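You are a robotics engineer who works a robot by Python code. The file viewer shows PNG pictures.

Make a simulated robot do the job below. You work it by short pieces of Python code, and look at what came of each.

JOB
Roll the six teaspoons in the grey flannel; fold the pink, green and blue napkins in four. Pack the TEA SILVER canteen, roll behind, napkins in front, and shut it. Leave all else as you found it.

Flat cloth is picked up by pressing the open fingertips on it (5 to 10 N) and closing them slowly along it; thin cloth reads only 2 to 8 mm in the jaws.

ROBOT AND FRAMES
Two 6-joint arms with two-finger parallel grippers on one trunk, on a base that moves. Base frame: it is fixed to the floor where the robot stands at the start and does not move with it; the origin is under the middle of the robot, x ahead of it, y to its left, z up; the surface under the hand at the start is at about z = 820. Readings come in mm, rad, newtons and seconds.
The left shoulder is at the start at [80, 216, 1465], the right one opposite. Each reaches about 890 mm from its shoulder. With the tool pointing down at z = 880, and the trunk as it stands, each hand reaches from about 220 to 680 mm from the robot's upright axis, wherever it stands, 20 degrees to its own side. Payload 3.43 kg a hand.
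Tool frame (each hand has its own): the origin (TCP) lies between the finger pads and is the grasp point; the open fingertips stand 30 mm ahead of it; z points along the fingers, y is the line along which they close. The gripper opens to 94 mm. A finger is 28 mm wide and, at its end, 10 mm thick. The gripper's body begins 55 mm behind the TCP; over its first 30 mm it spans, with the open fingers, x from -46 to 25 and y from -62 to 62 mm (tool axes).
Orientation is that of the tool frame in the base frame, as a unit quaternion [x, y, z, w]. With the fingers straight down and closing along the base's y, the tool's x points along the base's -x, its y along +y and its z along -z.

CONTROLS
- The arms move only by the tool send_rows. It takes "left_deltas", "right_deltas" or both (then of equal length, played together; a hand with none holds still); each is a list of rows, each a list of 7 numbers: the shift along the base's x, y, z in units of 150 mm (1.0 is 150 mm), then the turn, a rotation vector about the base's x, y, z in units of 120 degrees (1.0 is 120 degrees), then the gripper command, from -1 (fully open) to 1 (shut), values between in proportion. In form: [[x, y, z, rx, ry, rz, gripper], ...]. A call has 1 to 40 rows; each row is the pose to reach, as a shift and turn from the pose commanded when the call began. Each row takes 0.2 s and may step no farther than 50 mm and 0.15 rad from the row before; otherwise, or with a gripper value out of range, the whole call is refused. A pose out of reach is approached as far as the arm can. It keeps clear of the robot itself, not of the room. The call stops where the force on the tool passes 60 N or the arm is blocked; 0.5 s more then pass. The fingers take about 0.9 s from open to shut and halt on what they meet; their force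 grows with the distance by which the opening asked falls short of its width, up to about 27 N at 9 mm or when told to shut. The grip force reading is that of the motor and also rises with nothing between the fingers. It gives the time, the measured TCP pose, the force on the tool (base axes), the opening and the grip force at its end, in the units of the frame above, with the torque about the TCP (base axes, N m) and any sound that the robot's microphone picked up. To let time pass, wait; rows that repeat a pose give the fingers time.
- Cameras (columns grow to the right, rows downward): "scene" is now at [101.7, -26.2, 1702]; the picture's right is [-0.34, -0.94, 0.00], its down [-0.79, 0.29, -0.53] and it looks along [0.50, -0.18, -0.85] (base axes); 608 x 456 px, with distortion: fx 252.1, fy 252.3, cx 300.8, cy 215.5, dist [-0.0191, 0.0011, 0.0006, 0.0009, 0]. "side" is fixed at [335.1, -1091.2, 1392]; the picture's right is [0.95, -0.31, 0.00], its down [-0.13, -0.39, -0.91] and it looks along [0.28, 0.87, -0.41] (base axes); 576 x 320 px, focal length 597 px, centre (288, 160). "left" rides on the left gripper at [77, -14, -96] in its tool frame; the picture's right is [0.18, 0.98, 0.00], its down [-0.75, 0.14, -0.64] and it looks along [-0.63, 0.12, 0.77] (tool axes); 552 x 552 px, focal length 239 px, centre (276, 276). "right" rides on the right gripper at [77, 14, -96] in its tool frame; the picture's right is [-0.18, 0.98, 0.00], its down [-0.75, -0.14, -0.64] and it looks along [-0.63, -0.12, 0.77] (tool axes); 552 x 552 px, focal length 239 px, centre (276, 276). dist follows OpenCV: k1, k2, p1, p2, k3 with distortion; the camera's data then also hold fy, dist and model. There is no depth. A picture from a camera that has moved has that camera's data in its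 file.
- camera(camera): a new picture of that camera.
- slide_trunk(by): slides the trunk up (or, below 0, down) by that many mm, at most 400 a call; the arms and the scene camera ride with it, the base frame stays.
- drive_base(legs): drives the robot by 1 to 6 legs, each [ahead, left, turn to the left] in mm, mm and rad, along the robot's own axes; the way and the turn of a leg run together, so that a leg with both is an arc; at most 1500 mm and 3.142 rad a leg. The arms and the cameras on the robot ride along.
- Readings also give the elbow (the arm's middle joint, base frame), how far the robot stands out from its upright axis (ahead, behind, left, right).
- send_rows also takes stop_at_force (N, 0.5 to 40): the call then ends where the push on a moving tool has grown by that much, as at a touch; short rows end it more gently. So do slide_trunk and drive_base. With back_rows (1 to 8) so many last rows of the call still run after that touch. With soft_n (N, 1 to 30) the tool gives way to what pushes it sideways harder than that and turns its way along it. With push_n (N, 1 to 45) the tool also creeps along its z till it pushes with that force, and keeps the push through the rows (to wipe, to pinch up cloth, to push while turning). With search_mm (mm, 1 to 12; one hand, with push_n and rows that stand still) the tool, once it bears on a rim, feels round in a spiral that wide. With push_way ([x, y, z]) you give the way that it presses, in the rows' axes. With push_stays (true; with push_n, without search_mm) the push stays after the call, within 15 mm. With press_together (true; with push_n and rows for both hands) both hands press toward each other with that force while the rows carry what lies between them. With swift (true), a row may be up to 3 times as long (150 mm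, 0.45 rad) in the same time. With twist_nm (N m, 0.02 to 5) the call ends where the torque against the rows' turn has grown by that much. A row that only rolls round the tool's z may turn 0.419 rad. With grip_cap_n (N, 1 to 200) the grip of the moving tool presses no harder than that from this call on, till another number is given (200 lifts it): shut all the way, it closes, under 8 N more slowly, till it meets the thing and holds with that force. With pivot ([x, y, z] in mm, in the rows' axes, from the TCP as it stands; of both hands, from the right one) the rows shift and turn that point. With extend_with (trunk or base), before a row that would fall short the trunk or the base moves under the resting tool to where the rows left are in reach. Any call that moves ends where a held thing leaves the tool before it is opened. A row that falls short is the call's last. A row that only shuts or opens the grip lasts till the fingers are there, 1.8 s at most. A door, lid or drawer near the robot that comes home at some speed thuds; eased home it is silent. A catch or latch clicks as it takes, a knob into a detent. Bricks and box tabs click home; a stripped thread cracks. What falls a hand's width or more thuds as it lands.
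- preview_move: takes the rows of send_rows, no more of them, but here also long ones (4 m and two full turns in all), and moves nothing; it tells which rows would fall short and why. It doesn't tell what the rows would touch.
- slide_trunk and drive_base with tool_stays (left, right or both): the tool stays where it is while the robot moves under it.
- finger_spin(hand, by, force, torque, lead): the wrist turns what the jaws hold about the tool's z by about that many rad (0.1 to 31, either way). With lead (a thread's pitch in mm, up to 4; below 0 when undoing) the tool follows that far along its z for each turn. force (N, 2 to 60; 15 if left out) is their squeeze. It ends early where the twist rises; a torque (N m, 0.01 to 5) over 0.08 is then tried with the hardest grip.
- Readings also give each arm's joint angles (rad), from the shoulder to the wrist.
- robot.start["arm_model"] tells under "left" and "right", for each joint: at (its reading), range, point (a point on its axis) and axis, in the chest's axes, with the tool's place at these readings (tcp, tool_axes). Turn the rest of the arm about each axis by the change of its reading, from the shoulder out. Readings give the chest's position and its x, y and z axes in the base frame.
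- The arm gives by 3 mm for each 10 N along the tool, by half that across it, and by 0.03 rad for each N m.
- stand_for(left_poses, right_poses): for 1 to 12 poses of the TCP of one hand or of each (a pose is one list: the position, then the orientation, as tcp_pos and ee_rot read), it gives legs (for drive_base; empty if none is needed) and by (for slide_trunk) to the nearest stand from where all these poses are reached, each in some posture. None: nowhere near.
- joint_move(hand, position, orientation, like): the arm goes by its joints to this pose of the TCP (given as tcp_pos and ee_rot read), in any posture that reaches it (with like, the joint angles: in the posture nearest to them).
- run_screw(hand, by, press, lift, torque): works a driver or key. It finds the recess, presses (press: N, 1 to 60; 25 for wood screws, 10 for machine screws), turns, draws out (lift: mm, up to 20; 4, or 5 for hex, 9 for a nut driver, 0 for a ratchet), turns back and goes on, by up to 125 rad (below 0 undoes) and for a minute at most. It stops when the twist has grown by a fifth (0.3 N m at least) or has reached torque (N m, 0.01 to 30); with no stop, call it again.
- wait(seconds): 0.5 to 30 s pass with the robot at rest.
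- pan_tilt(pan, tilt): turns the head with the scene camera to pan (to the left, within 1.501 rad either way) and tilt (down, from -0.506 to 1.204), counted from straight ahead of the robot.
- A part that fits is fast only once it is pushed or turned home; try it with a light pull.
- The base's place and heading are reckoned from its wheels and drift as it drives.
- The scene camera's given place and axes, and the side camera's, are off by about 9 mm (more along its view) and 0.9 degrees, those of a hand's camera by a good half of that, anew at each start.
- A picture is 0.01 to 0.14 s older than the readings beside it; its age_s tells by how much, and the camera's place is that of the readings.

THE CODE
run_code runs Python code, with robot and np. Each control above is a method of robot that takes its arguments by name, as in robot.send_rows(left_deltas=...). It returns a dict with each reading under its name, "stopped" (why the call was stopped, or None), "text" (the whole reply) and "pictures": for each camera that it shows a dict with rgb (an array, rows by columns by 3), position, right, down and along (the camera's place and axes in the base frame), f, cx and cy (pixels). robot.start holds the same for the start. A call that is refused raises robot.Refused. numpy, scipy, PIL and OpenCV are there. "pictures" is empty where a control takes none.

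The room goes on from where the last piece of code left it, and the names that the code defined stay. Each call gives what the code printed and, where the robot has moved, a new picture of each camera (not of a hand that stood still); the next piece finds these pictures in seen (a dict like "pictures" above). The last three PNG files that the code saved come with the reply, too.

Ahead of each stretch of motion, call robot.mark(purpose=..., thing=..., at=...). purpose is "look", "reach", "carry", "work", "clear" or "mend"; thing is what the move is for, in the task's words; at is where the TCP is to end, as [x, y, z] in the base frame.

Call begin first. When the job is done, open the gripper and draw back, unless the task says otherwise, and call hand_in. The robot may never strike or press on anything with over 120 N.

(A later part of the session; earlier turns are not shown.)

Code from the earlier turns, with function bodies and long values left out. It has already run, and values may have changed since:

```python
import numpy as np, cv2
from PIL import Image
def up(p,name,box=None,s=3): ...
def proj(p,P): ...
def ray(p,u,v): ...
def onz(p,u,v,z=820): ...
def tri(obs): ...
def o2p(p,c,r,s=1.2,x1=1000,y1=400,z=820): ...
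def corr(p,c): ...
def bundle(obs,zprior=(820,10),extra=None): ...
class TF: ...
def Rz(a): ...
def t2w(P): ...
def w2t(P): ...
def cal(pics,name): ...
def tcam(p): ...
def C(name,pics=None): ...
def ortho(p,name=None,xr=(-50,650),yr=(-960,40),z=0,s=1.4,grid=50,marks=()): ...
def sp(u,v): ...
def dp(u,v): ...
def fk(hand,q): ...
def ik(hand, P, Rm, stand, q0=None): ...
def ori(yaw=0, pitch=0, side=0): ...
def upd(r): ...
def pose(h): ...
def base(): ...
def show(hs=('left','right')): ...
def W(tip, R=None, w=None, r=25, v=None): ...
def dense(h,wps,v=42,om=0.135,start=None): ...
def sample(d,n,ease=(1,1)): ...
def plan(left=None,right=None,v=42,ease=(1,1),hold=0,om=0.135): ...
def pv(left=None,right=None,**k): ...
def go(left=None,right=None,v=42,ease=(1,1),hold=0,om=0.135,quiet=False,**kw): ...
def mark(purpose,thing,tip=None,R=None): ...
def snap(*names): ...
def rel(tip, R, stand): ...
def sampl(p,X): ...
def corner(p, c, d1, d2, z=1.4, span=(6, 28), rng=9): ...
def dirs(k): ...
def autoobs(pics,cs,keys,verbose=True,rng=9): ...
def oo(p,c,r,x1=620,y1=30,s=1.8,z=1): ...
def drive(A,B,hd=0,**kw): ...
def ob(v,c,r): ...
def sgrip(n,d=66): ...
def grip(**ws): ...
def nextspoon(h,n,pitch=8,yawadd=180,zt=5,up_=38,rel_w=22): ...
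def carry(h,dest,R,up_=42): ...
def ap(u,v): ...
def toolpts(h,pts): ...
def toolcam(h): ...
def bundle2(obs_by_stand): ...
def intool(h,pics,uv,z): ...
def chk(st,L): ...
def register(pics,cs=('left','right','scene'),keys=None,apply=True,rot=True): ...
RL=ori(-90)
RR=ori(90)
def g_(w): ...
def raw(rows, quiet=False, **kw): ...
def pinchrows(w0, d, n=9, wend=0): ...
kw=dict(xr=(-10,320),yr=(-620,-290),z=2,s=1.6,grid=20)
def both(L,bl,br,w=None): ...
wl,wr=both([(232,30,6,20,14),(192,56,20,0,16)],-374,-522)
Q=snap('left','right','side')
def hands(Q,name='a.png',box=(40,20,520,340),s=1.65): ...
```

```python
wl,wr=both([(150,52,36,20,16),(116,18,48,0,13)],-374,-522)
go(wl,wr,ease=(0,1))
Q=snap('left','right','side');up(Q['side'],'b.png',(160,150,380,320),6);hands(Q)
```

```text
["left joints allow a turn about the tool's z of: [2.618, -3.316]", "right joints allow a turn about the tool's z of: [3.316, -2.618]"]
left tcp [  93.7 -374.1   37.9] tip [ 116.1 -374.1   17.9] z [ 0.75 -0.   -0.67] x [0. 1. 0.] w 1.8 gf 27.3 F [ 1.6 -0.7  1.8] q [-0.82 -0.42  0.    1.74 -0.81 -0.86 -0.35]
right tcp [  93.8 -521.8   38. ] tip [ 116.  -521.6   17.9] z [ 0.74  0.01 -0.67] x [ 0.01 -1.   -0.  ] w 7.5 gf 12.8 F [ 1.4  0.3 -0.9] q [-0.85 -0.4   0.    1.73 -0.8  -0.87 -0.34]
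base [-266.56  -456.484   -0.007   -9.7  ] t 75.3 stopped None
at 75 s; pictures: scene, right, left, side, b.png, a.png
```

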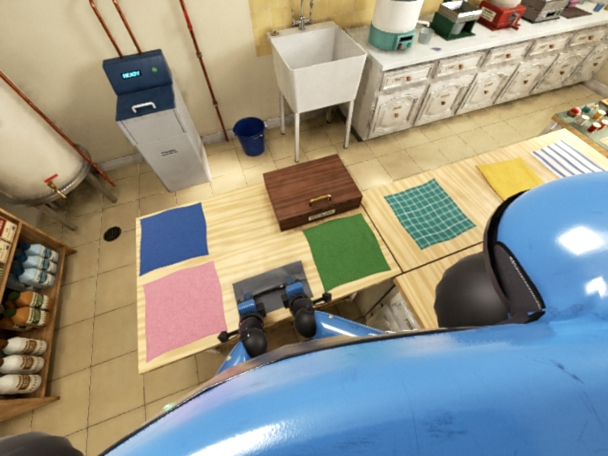

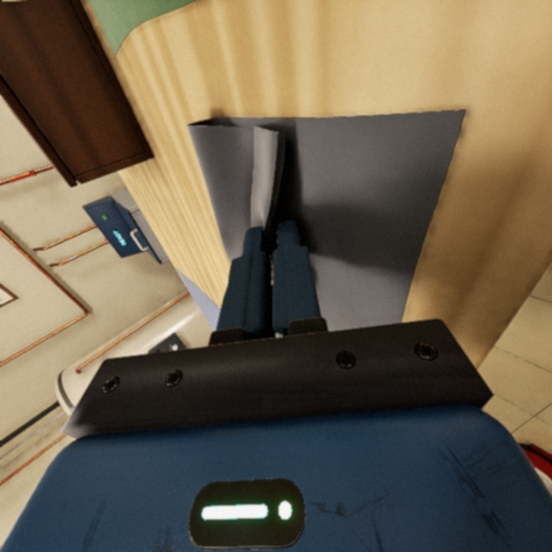

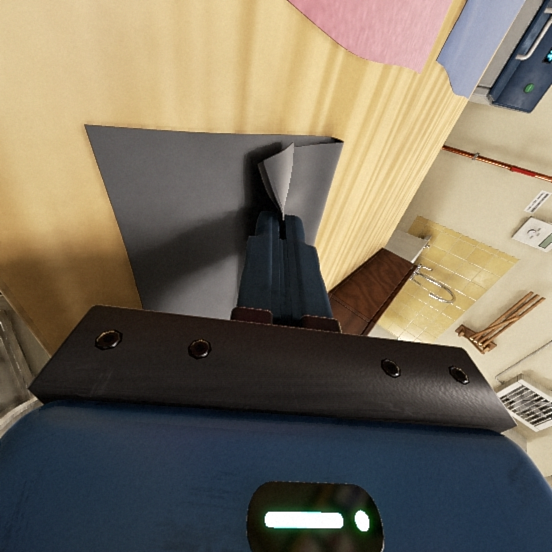

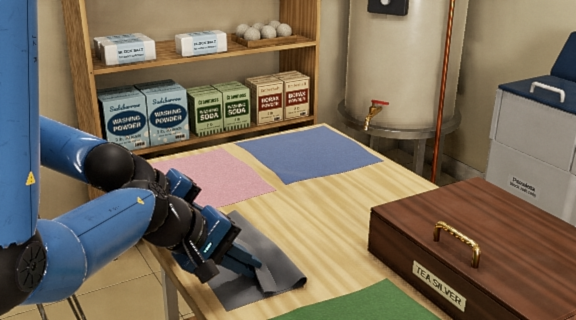

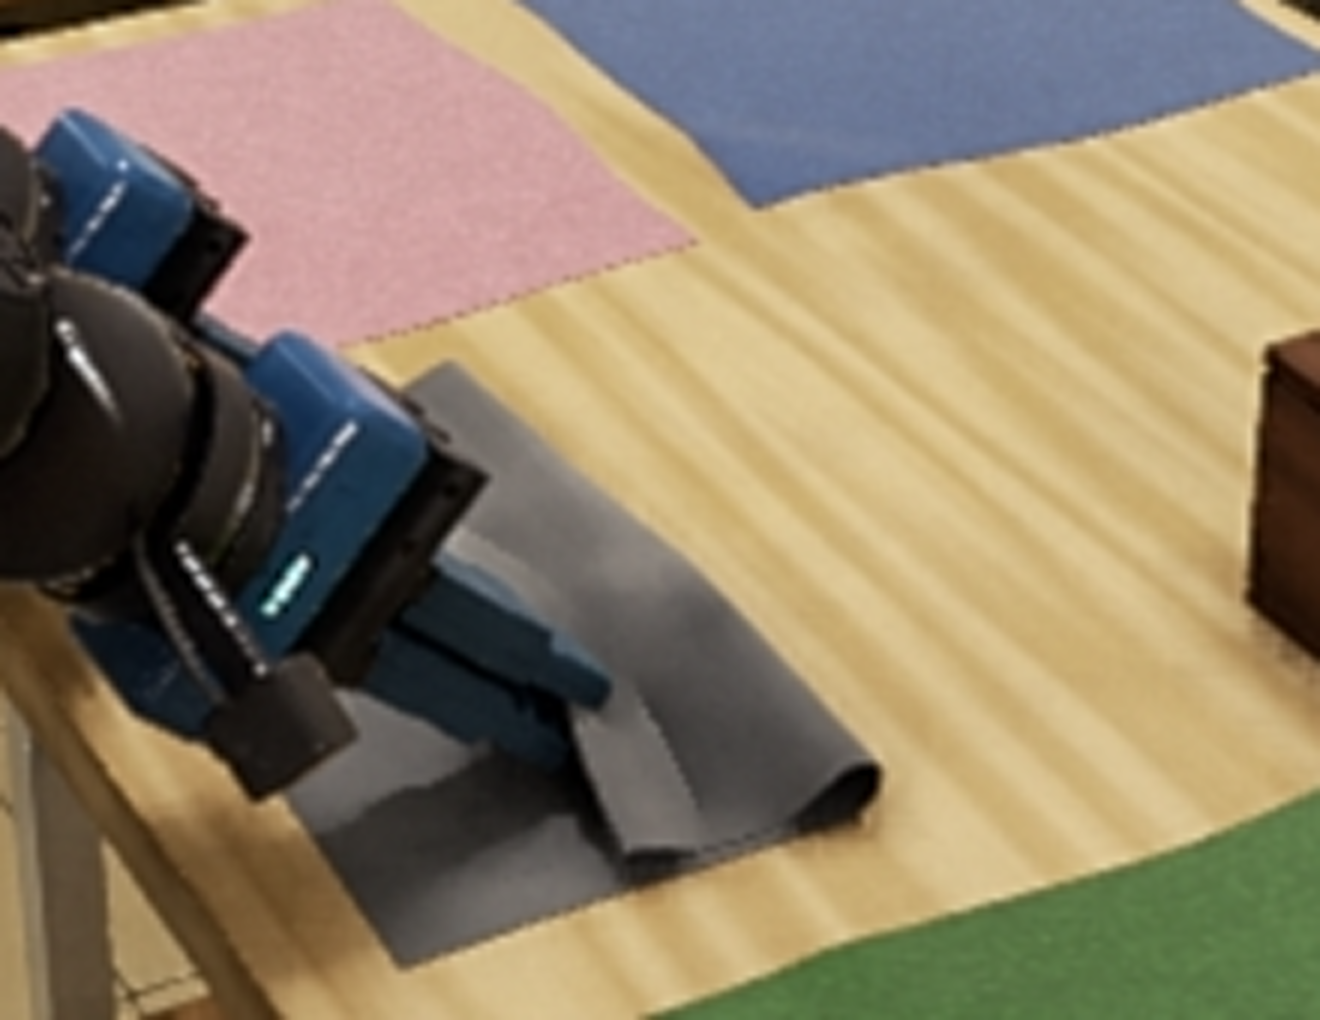

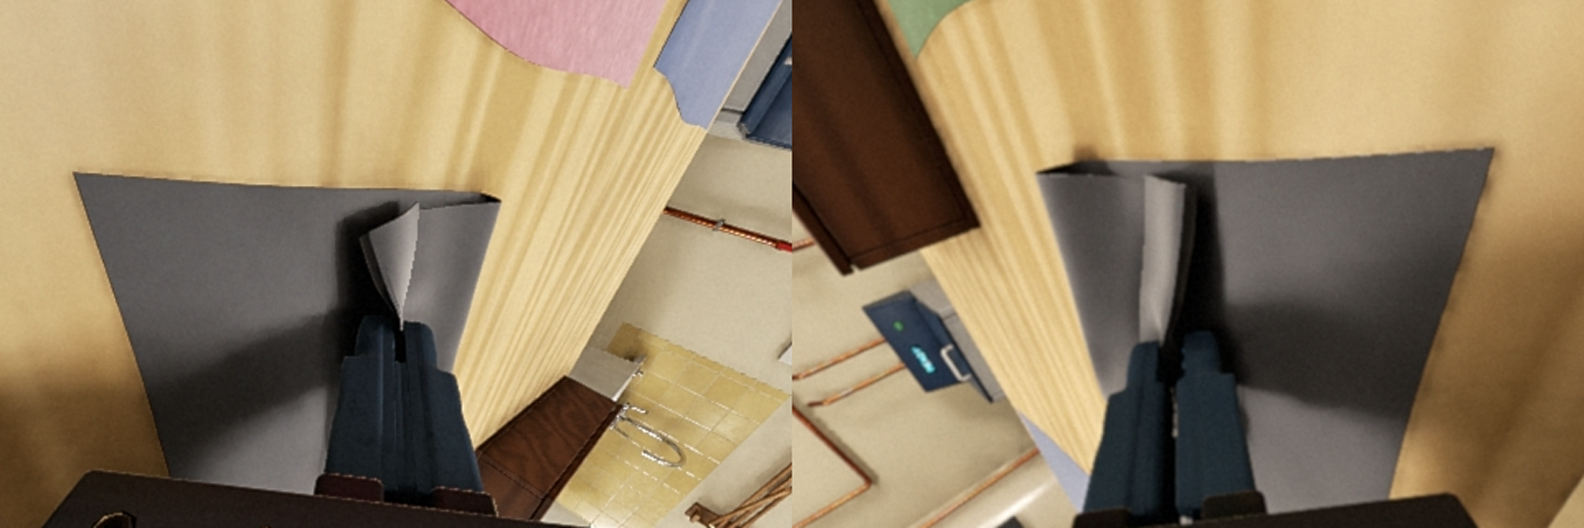

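```python
mark('clear','grey flannel',[70,-530,55],ori(90,10))
wl=[W([114,-374,22],ori(-90,46),20,r=0,v=5),W([88,-372,42],ori(-90,36),30,r=15,v=16),W([68,-365,52],ori(-90,8),36)]
wr=[W([114,-522,22],ori(90,46),20,r=0,v=5),W([88,-524,42],ori(90,36),30,r=15,v=16),W([68,-535,52],ori(90,8),36)]
r=pv(wl,wr)
if 'every row' in r['text']:
    grip(left=16,right=16)
    go(wl,wr)
    Q=snap('left','right','side','scene');up(Q['side'],'b.png',(160,170,360,320),7);hands(Q)
```

```text
9 rows: every row is in reach
['left_mean force: [1.61, -0.11, 1.77]', 'right_mean force: [1.22, 0.54, -0.68]']
left tcp [  93.7 -374.1   37.5] tip [ 116.1 -374.1   17.5] z [ 0.74 -0.   -0.67] x [0. 1. 0.] w 15.9 gf 0.1 F [ 1.5 -0.2  1.7] q [-0.82 -0.42  0.    1.74 -0.81 -0.86 -0.35]
right tcp [  93.9 -521.9   37.9] tip [ 116.1 -521.7   17.8] z [ 0.74  0.01 -0.67] x [ 0.01 -1.   -0.  ] w 15.6 gf 0.0 F [ 1.4  0.2 -0.5] q [-0.85 -0.4   0.    1.73 -0.8  -0.87 -0.34]
base [-266.56  -456.484   -0.007   -9.7  ] t 76.0 stopped None
["left joints allow a turn about the tool's z of: [1.92, -4.014]", "right joints allow a turn about the tool's z of: [4.014, -1.92]"]
left tcp [  63.2 -365.3   81.8] tip [  67.4 -365.2   52.1] z [ 0.14  0.   -0.99] x [0. 1. 0.] w 36.1 gf 0.1 F [1.3 0.2 0.1] q [-0.53 -0.28  0.    1.99 -0.08 -1.59 -1.05]
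right tcp [  63.5 -535.5   81.9] tip [  67.6 -535.8   52.2] z [ 0.14 -0.01 -0.99] x [ 0.   -1.    0.01] w 36.1 gf 0.1 F [ 2.3 -0.9  0.5] q [-0.55 -0.27  0.    1.98 -0.08 -1.6  -1.03]
base [-266.56  -456.484   -0.007   -9.7  ] t 78.4 stopped None
at 78 s; pictures: scene, right, left, side, b.png, a.png
```

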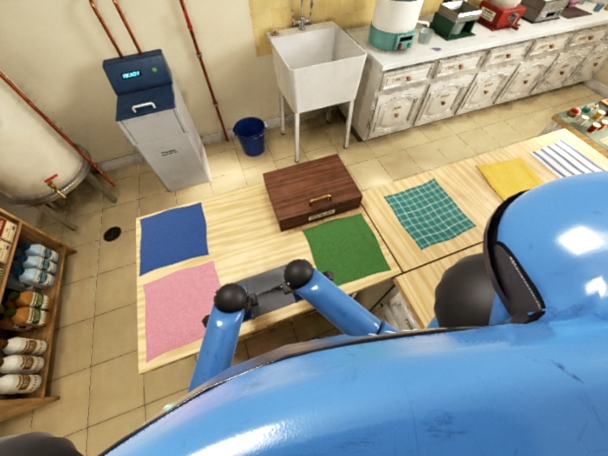

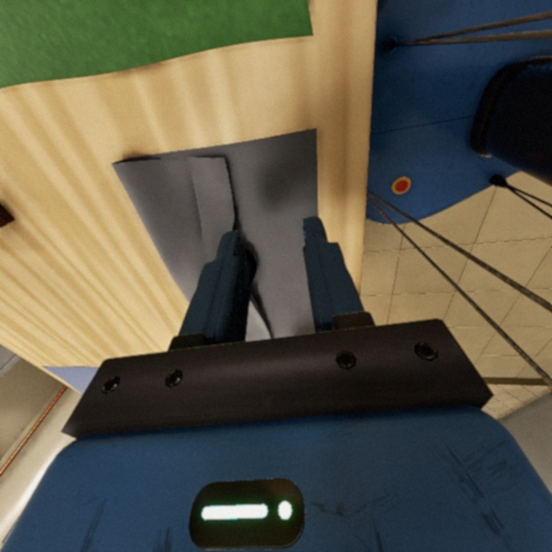

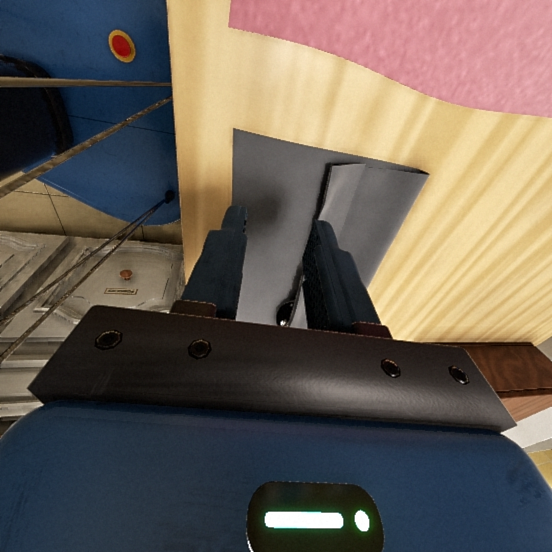

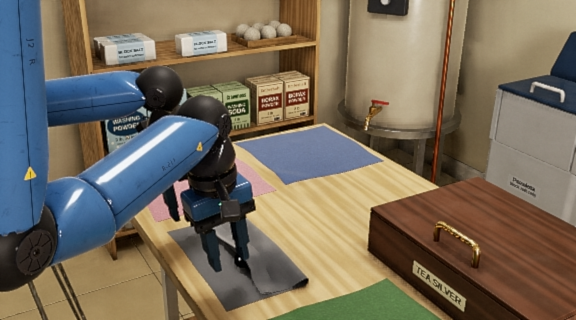

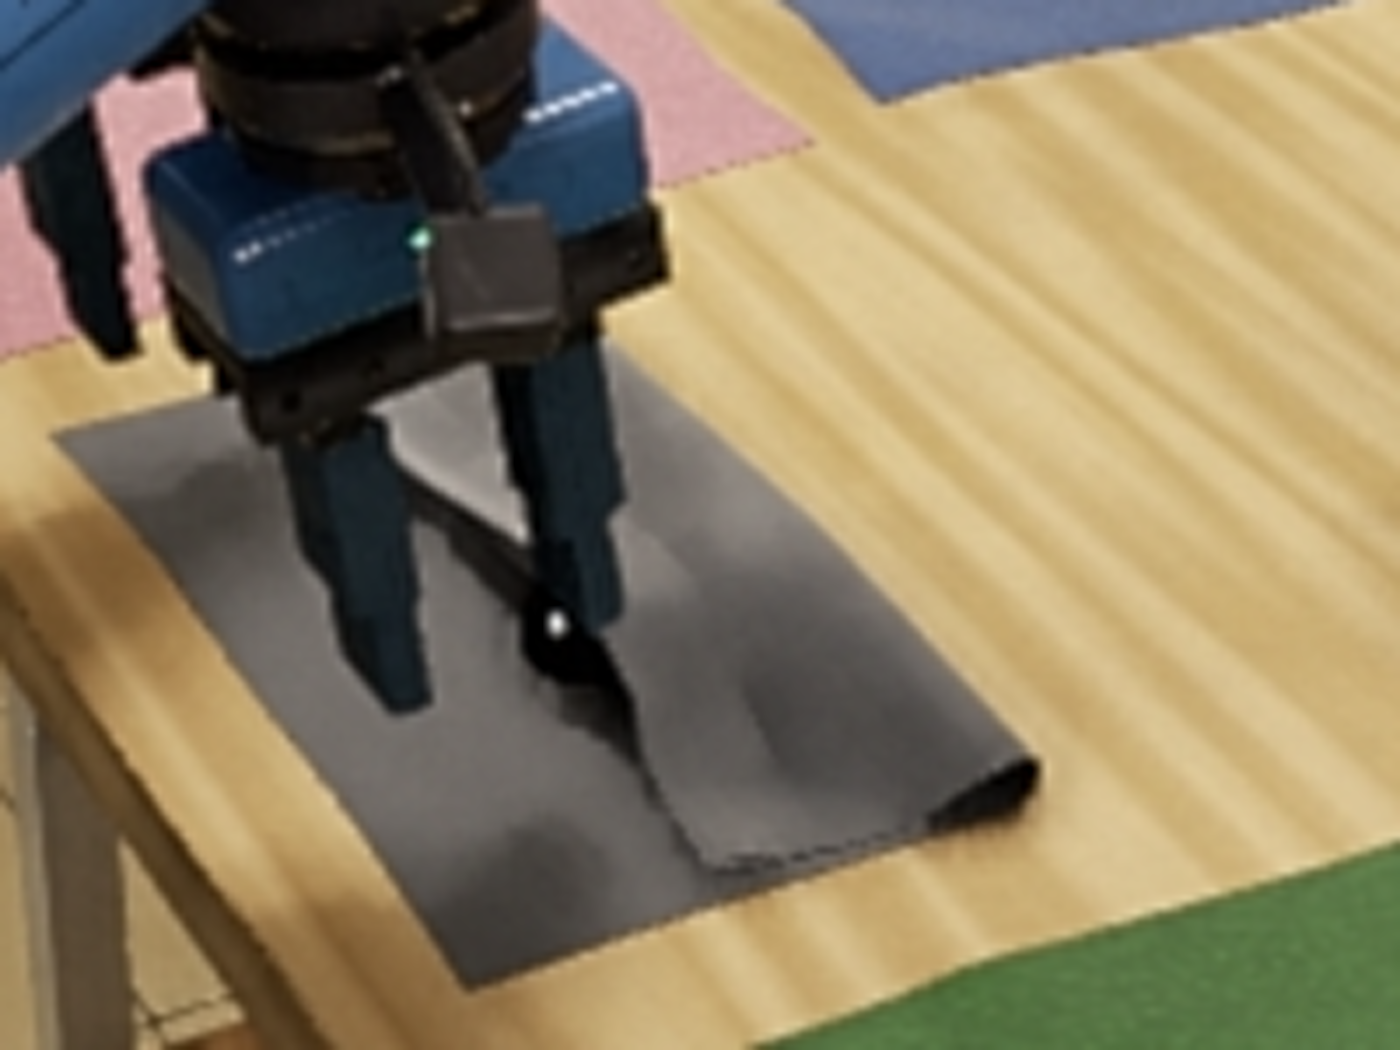

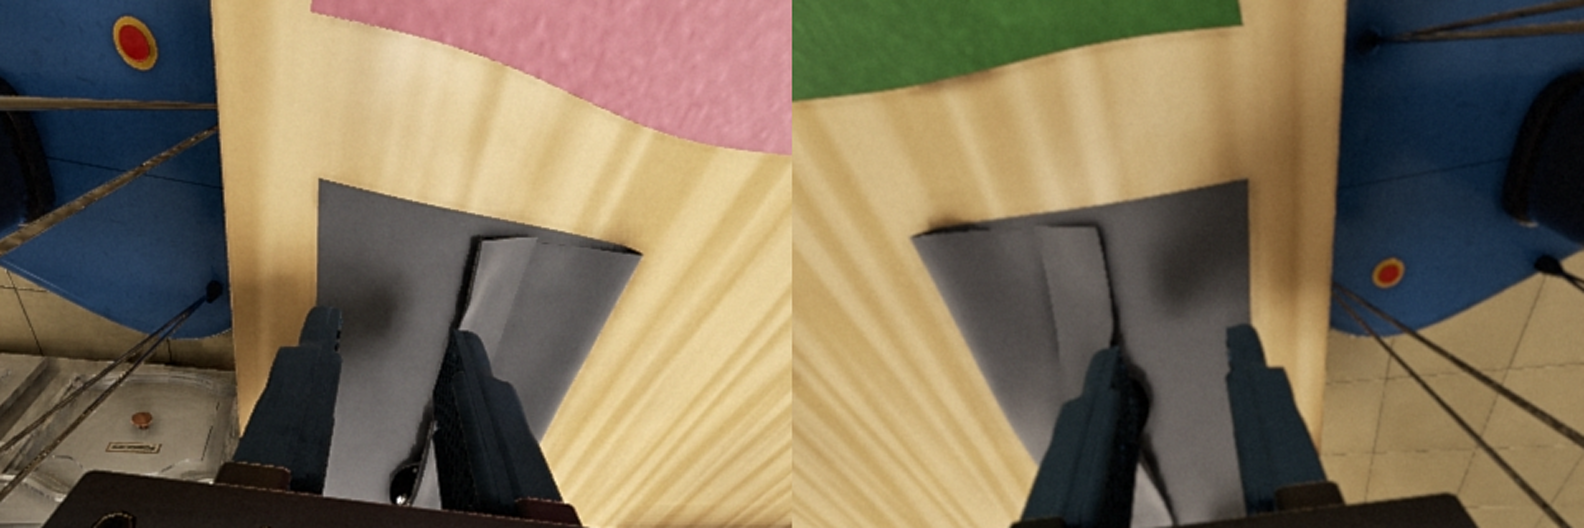

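```python
kw=dict(xr=(0,220),yr=(-610,-300),z=5,s=2.5,grid=20)
A=[ortho(C(c,Q),**kw) for c in('left','right','side','scene')]
Image.fromarray(np.vstack([np.hstack(A[:2]),np.hstack(A[2:])])).save('a.png')
def gam(im,g=0.6):return (255*(im/255.)**g).astype(np.uint8)
up(gam(np.hstack([Q['left']['rgb'][140:340,220:440],Q['right']['rgb'][140:340,100:320]])),'b.png',None,3.6)
```

```text
at 78 s; pictures: a.png, b.png
```

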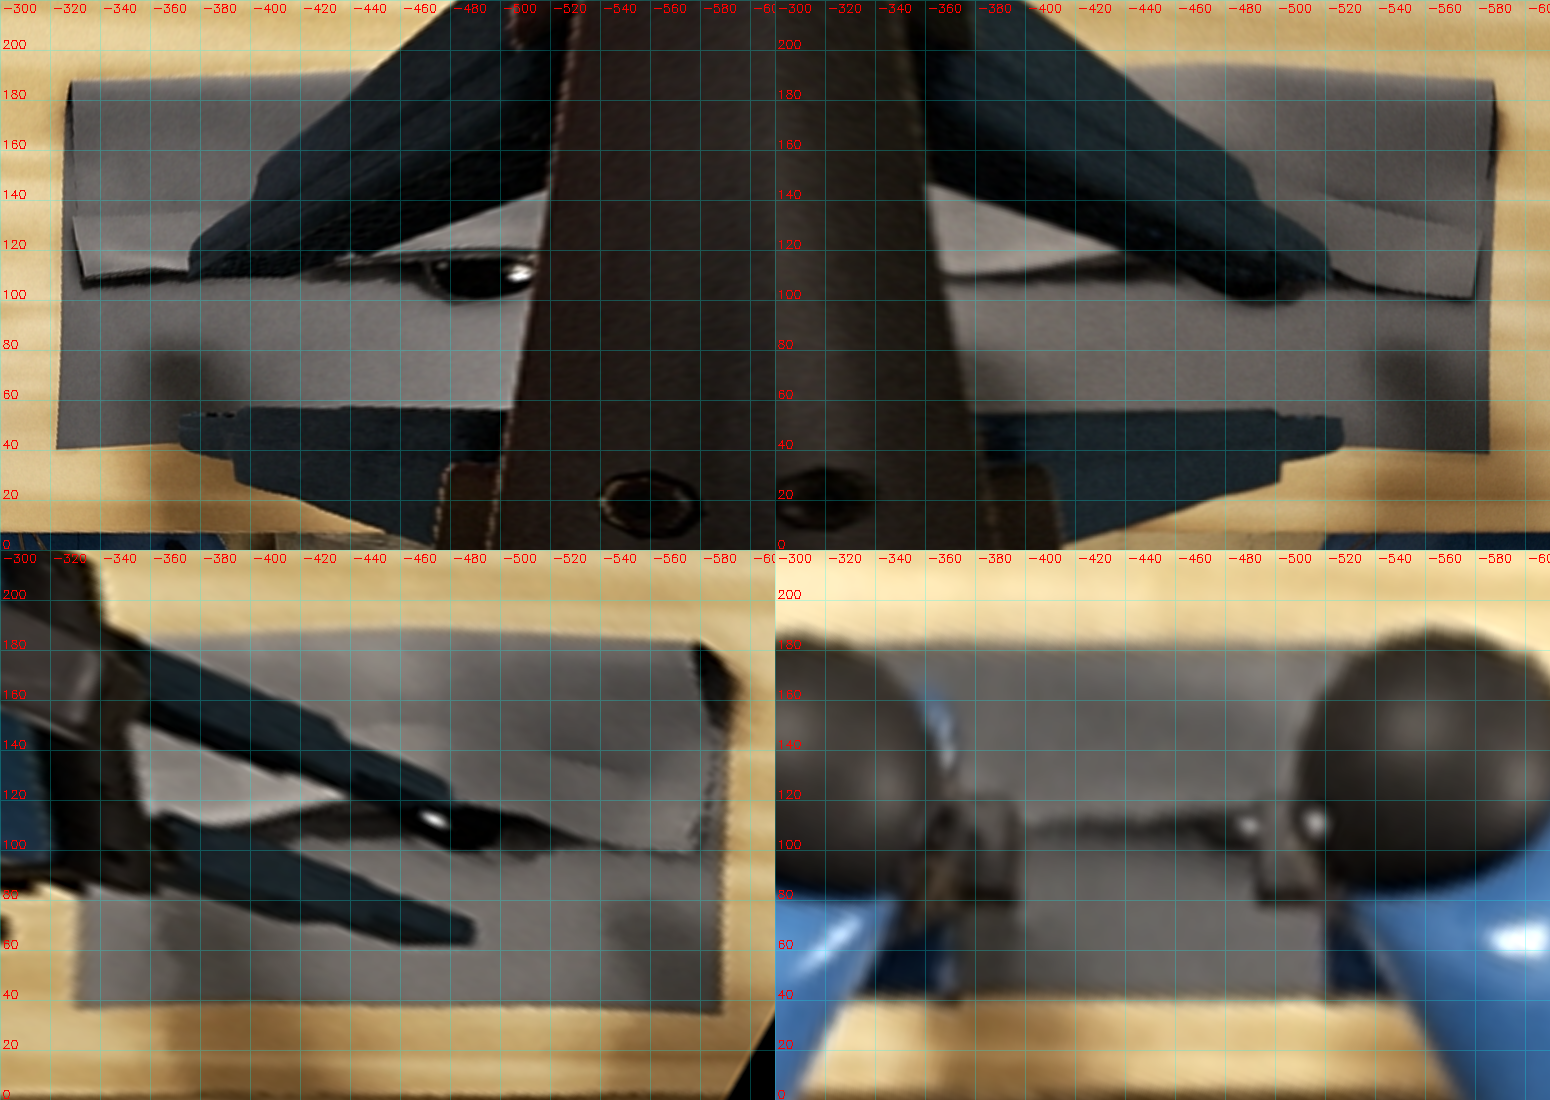

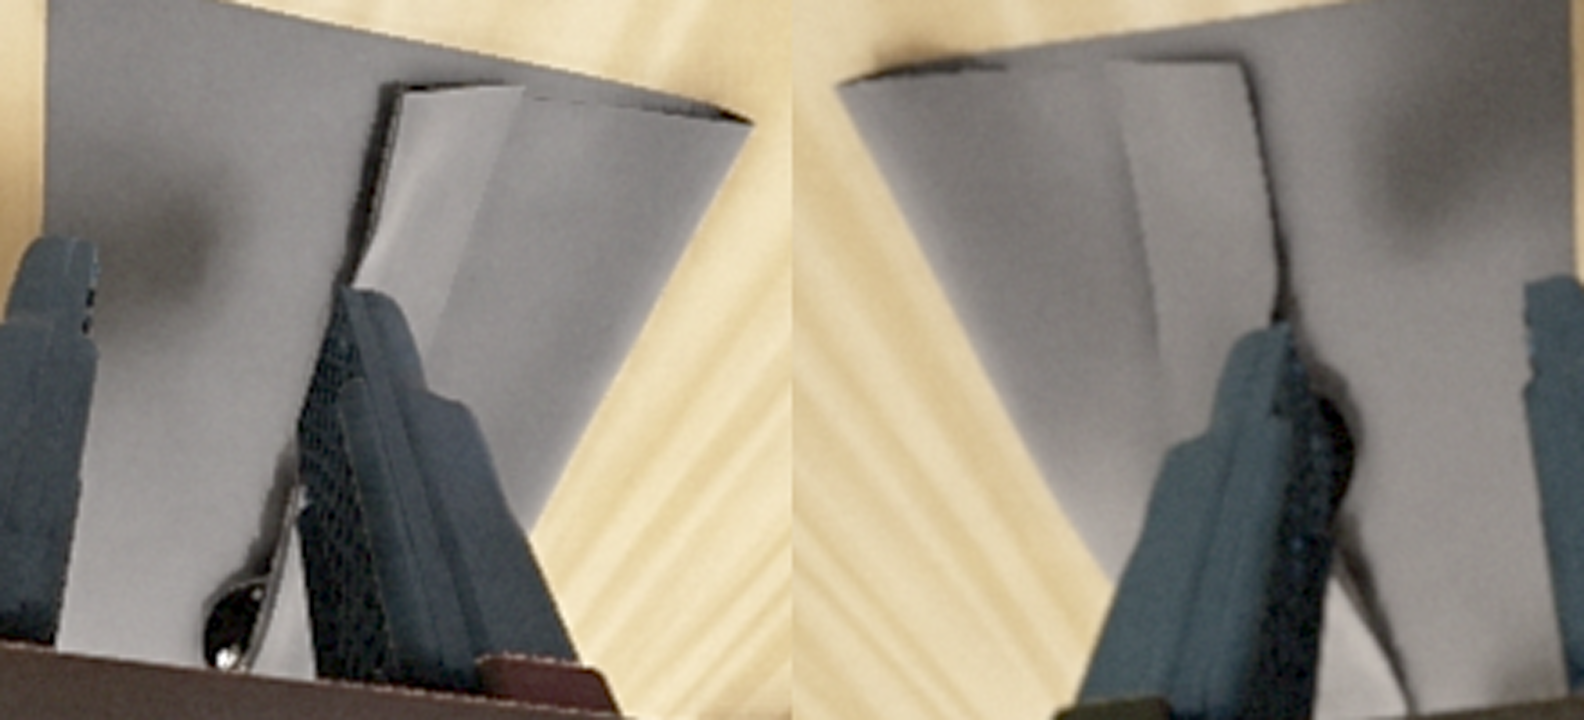

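```python
wl=[W([60,-367,28],RL,25,r=10),W([60,-367,5],RL,25,v=16)]
wr=[W([58.5,-533,28],RR,25,r=10),W([58.5,-533,5],RR,25,v=16)]
r=pv(wl,wr)
if 'every row' in r['text']:
    mark('reach','grey flannel',[58.5,-533,2],RR);go(wl,wr)
    raw({'left':[(0,0,0,25)]*2,'right':[(0,0,0,25)]*2},push_n=7)
    Q=snap('left','right','side')
    kw=dict(xr=(0,140),yr=(-610,-300),z=1.5,s=2.5,grid=20)
    Image.fromarray(np.hstack([ortho(C(c,Q),**kw) for c in('left','right')])).save('a.png')
```

```text
4 rows: every row is in reach
["left joints allow a turn about the tool's z of: [1.92, -4.014]", "right joints allow a turn about the tool's z of: [4.014, -1.92]"]
left tcp [  60.1 -366.7   35. ] tip [  60.1 -366.8    5. ] z [-0. -0. -1.] x [ 0.  1. -0.] w 25.2 gf 0.1 F [ 0.5 -0.5  0.5] q [-0.48 -0.21  0.    1.8   0.   -1.58 -1.09]
right tcp [  58.4 -532.9   35.1] tip [  58.5 -532.8    5.1] z [ 0.  0. -1.] x [ 0. -1. -0.] w 25.2 gf 0.1 F [ 1.4  1.2 -0.2] q [-0.51 -0.21  0.    1.79  0.   -1.58 -1.07]
base [-266.56  -456.484   -0.007   -9.7  ] t 79.7 stopped None
['left_mean force: [0.74, 0.26, 1.25]', 'right_mean force: [0.77, 0.49, 1.46]']
left tcp [  60.1 -366.7   31.8] tip [  60.  -366.7    1.8] z [-0. -0. -1.] x [ 0.  1. -0.] w 25.2 gf 0.1 F [0.9 0.6 2.6] q [-0.48 -0.21  0.    1.78  0.   -1.57 -1.09]
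right tcp [  58.5 -532.8   31.9] tip [  58.6 -532.8    1.9] z [ 0.  0. -1.] x [ 0. -1. -0.] w 25.2 gf 0.5 F [ 0.3 -0.3  4.1] q [-0.51 -0.21  0.    1.78  0.   -1.57 -1.07]
base [-266.56  -456.484   -0.007   -9.5  ] t 80.4 stopped None
at 80 s; pictures: scene, right, left, side, a.png
```

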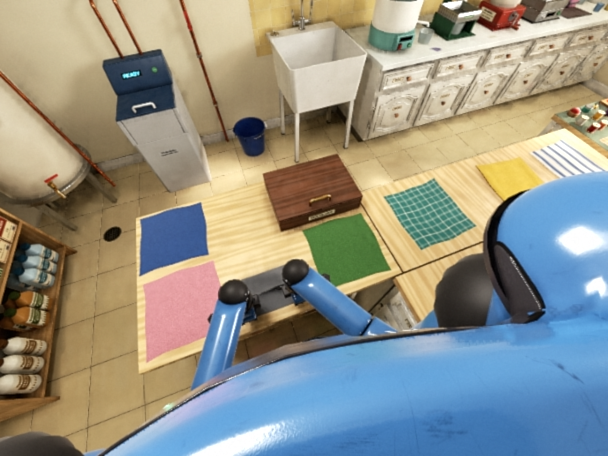

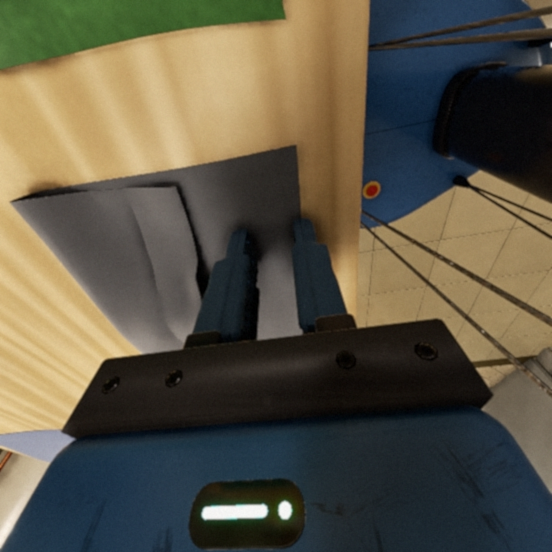

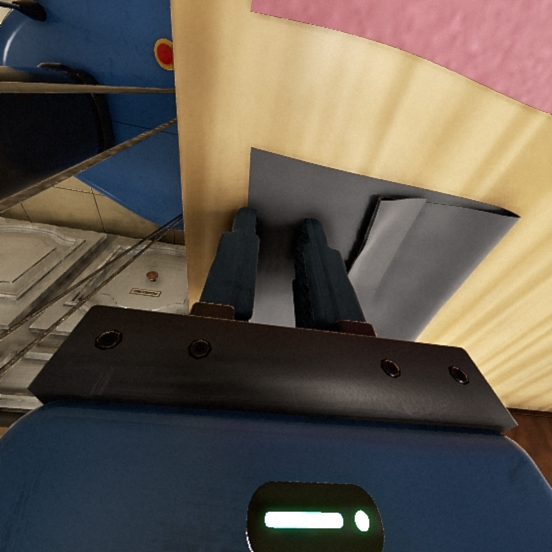

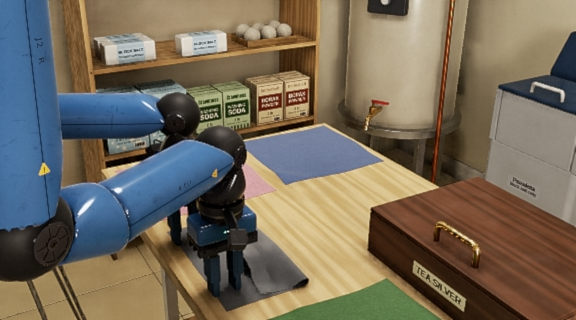

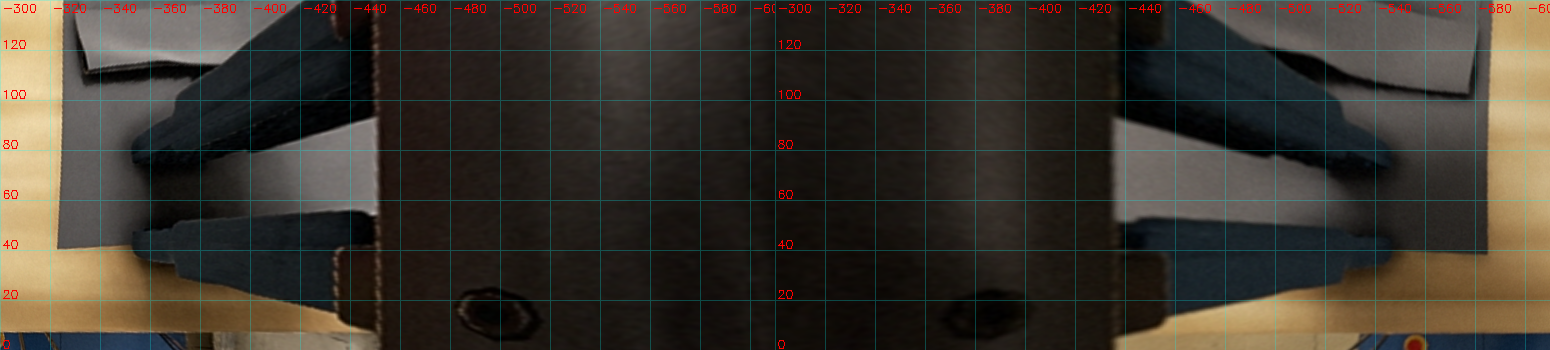

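```python
mark('work','grey flannel',[58.5,-533,2],RR)
rows=[(0,0,0,w) for w in(25,25,19,13,7,0)]
raw({'left':rows,'right':rows},push_n=7)
Q=snap('left','right','side');up(Q['side'],'b.png',(150,190,330,320),7);hands(Q,box=(80,100,480,340),s=2)
```

```text
['left_mean force: [-0.23, 0.79, 6.85]', 'right_mean force: [-0.25, 1.48, 6.95]']
left tcp [  60.1 -366.9   31.8] tip [  60.2 -367.     1.8] z [ 0. -0. -1.] x [ 0.  1. -0.] w 2.1 gf 19.7 F [0.4 0.6 5.7] q [-0.48 -0.21  0.    1.78  0.   -1.57 -1.09]
right tcp [  58.9 -532.2   31.8] tip [  59.1 -532.2    1.8] z [ 0.01  0.   -1.  ] x [ 0. -1. -0.] w 1.8 gf 23.9 F [-0.7  1.3  7.7] q [-0.51 -0.21  0.    1.78 -0.   -1.57 -1.06]
base [-266.56  -456.484   -0.007   -9.7  ] t 87.8 stopped None
at 88 s; pictures: scene, right, left, side, b.png, a.png
```

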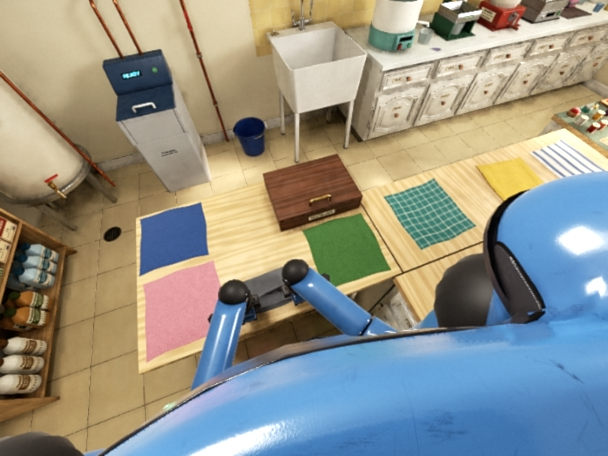

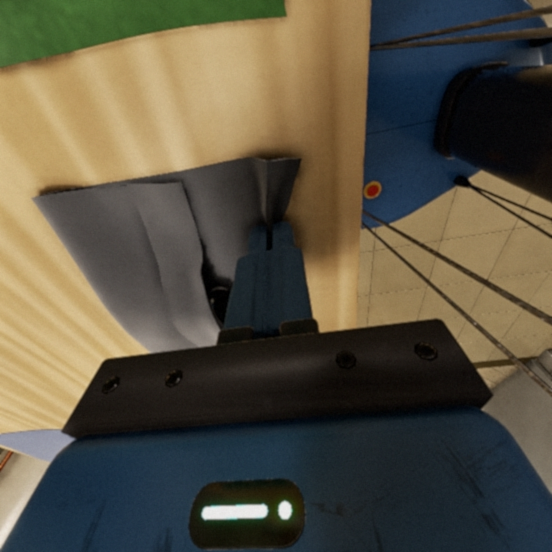

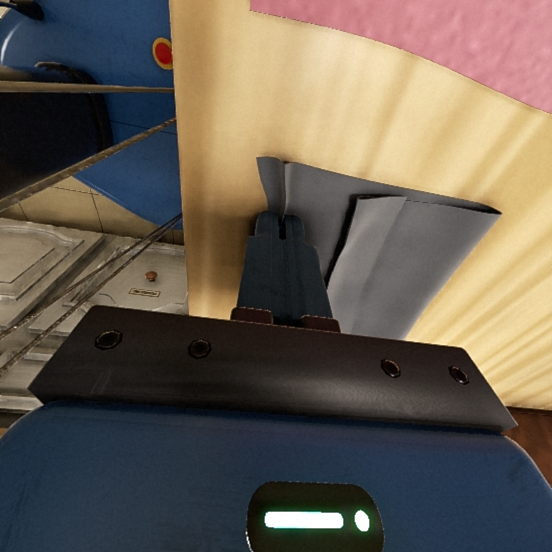

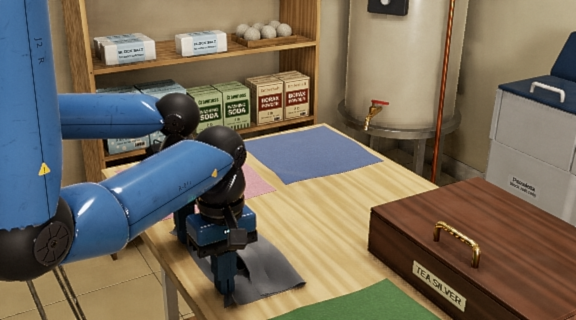

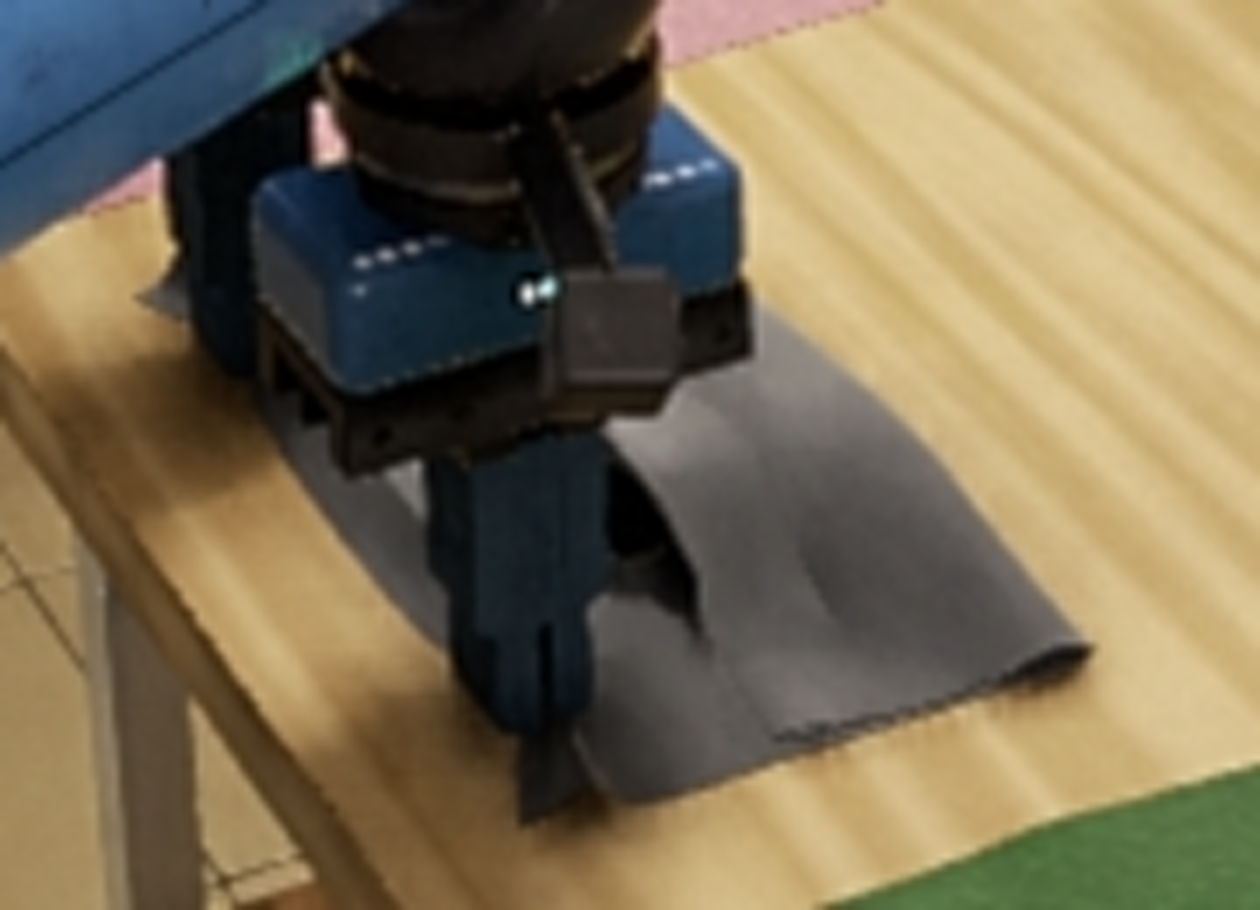

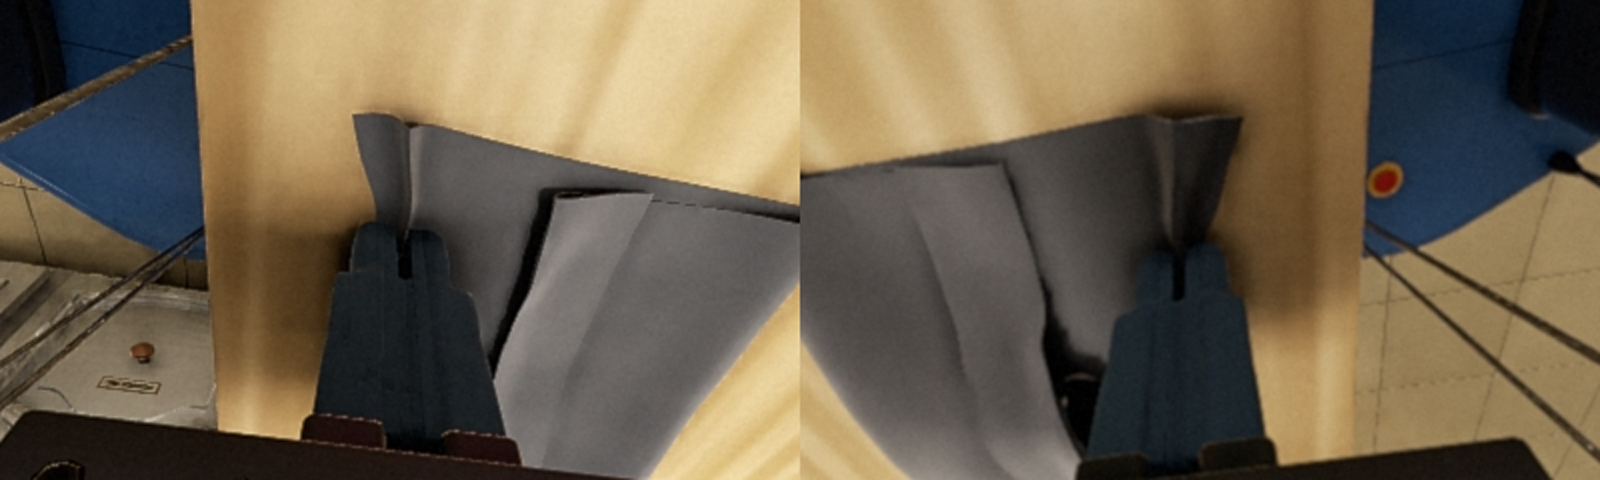

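```python
wl,wr=both([(72,35,0,15,12),(100,65,-3,15,13),(130,76,-7,0,13)],-367,-532.5)
r=pv(wl,wr)
if 'every row' in r['text']:
    mark('work','grey flannel',[200,-532,14],ori(90,-25));go(wl,wr,ease=(1,0))
    Q=snap('left','right','side');up(Q['side'],'b.png',(170,170,350,320),7);hands(Q,box=(80,100,480,340),s=2)
```

```text
11 rows: every row is in reach
["left joints allow a turn about the tool's z of: [1.745, -4.189]", "right joints allow a turn about the tool's z of: [4.189, -1.745]"]
left tcp [ 133.7 -366.7  102.4] tip [ 130.1 -366.6   72.6] z [-0.12  0.   -0.99] x [0. 1. 0.] w 2.1 gf 19.4 F [ 0.1 -1.6 -0.4] q [-0.36  0.04  0.    1.75  0.04 -1.9  -1.2 ]
right tcp [ 133.1 -532.7  102.2] tip [ 129.2 -532.6   72.4] z [-0.13  0.   -0.99] x [-0. -1. -0.] w 1.8 gf 24.2 F [ 0.4 -0.2 -0.6] q [-0.38  0.04  0.    1.74  0.05 -1.9  -1.18]
base [-266.56  -456.484   -0.007   -9.7  ] t 91.0 stopped None
at 91 s; pictures: scene, right, left, side, b.png, a.png
```

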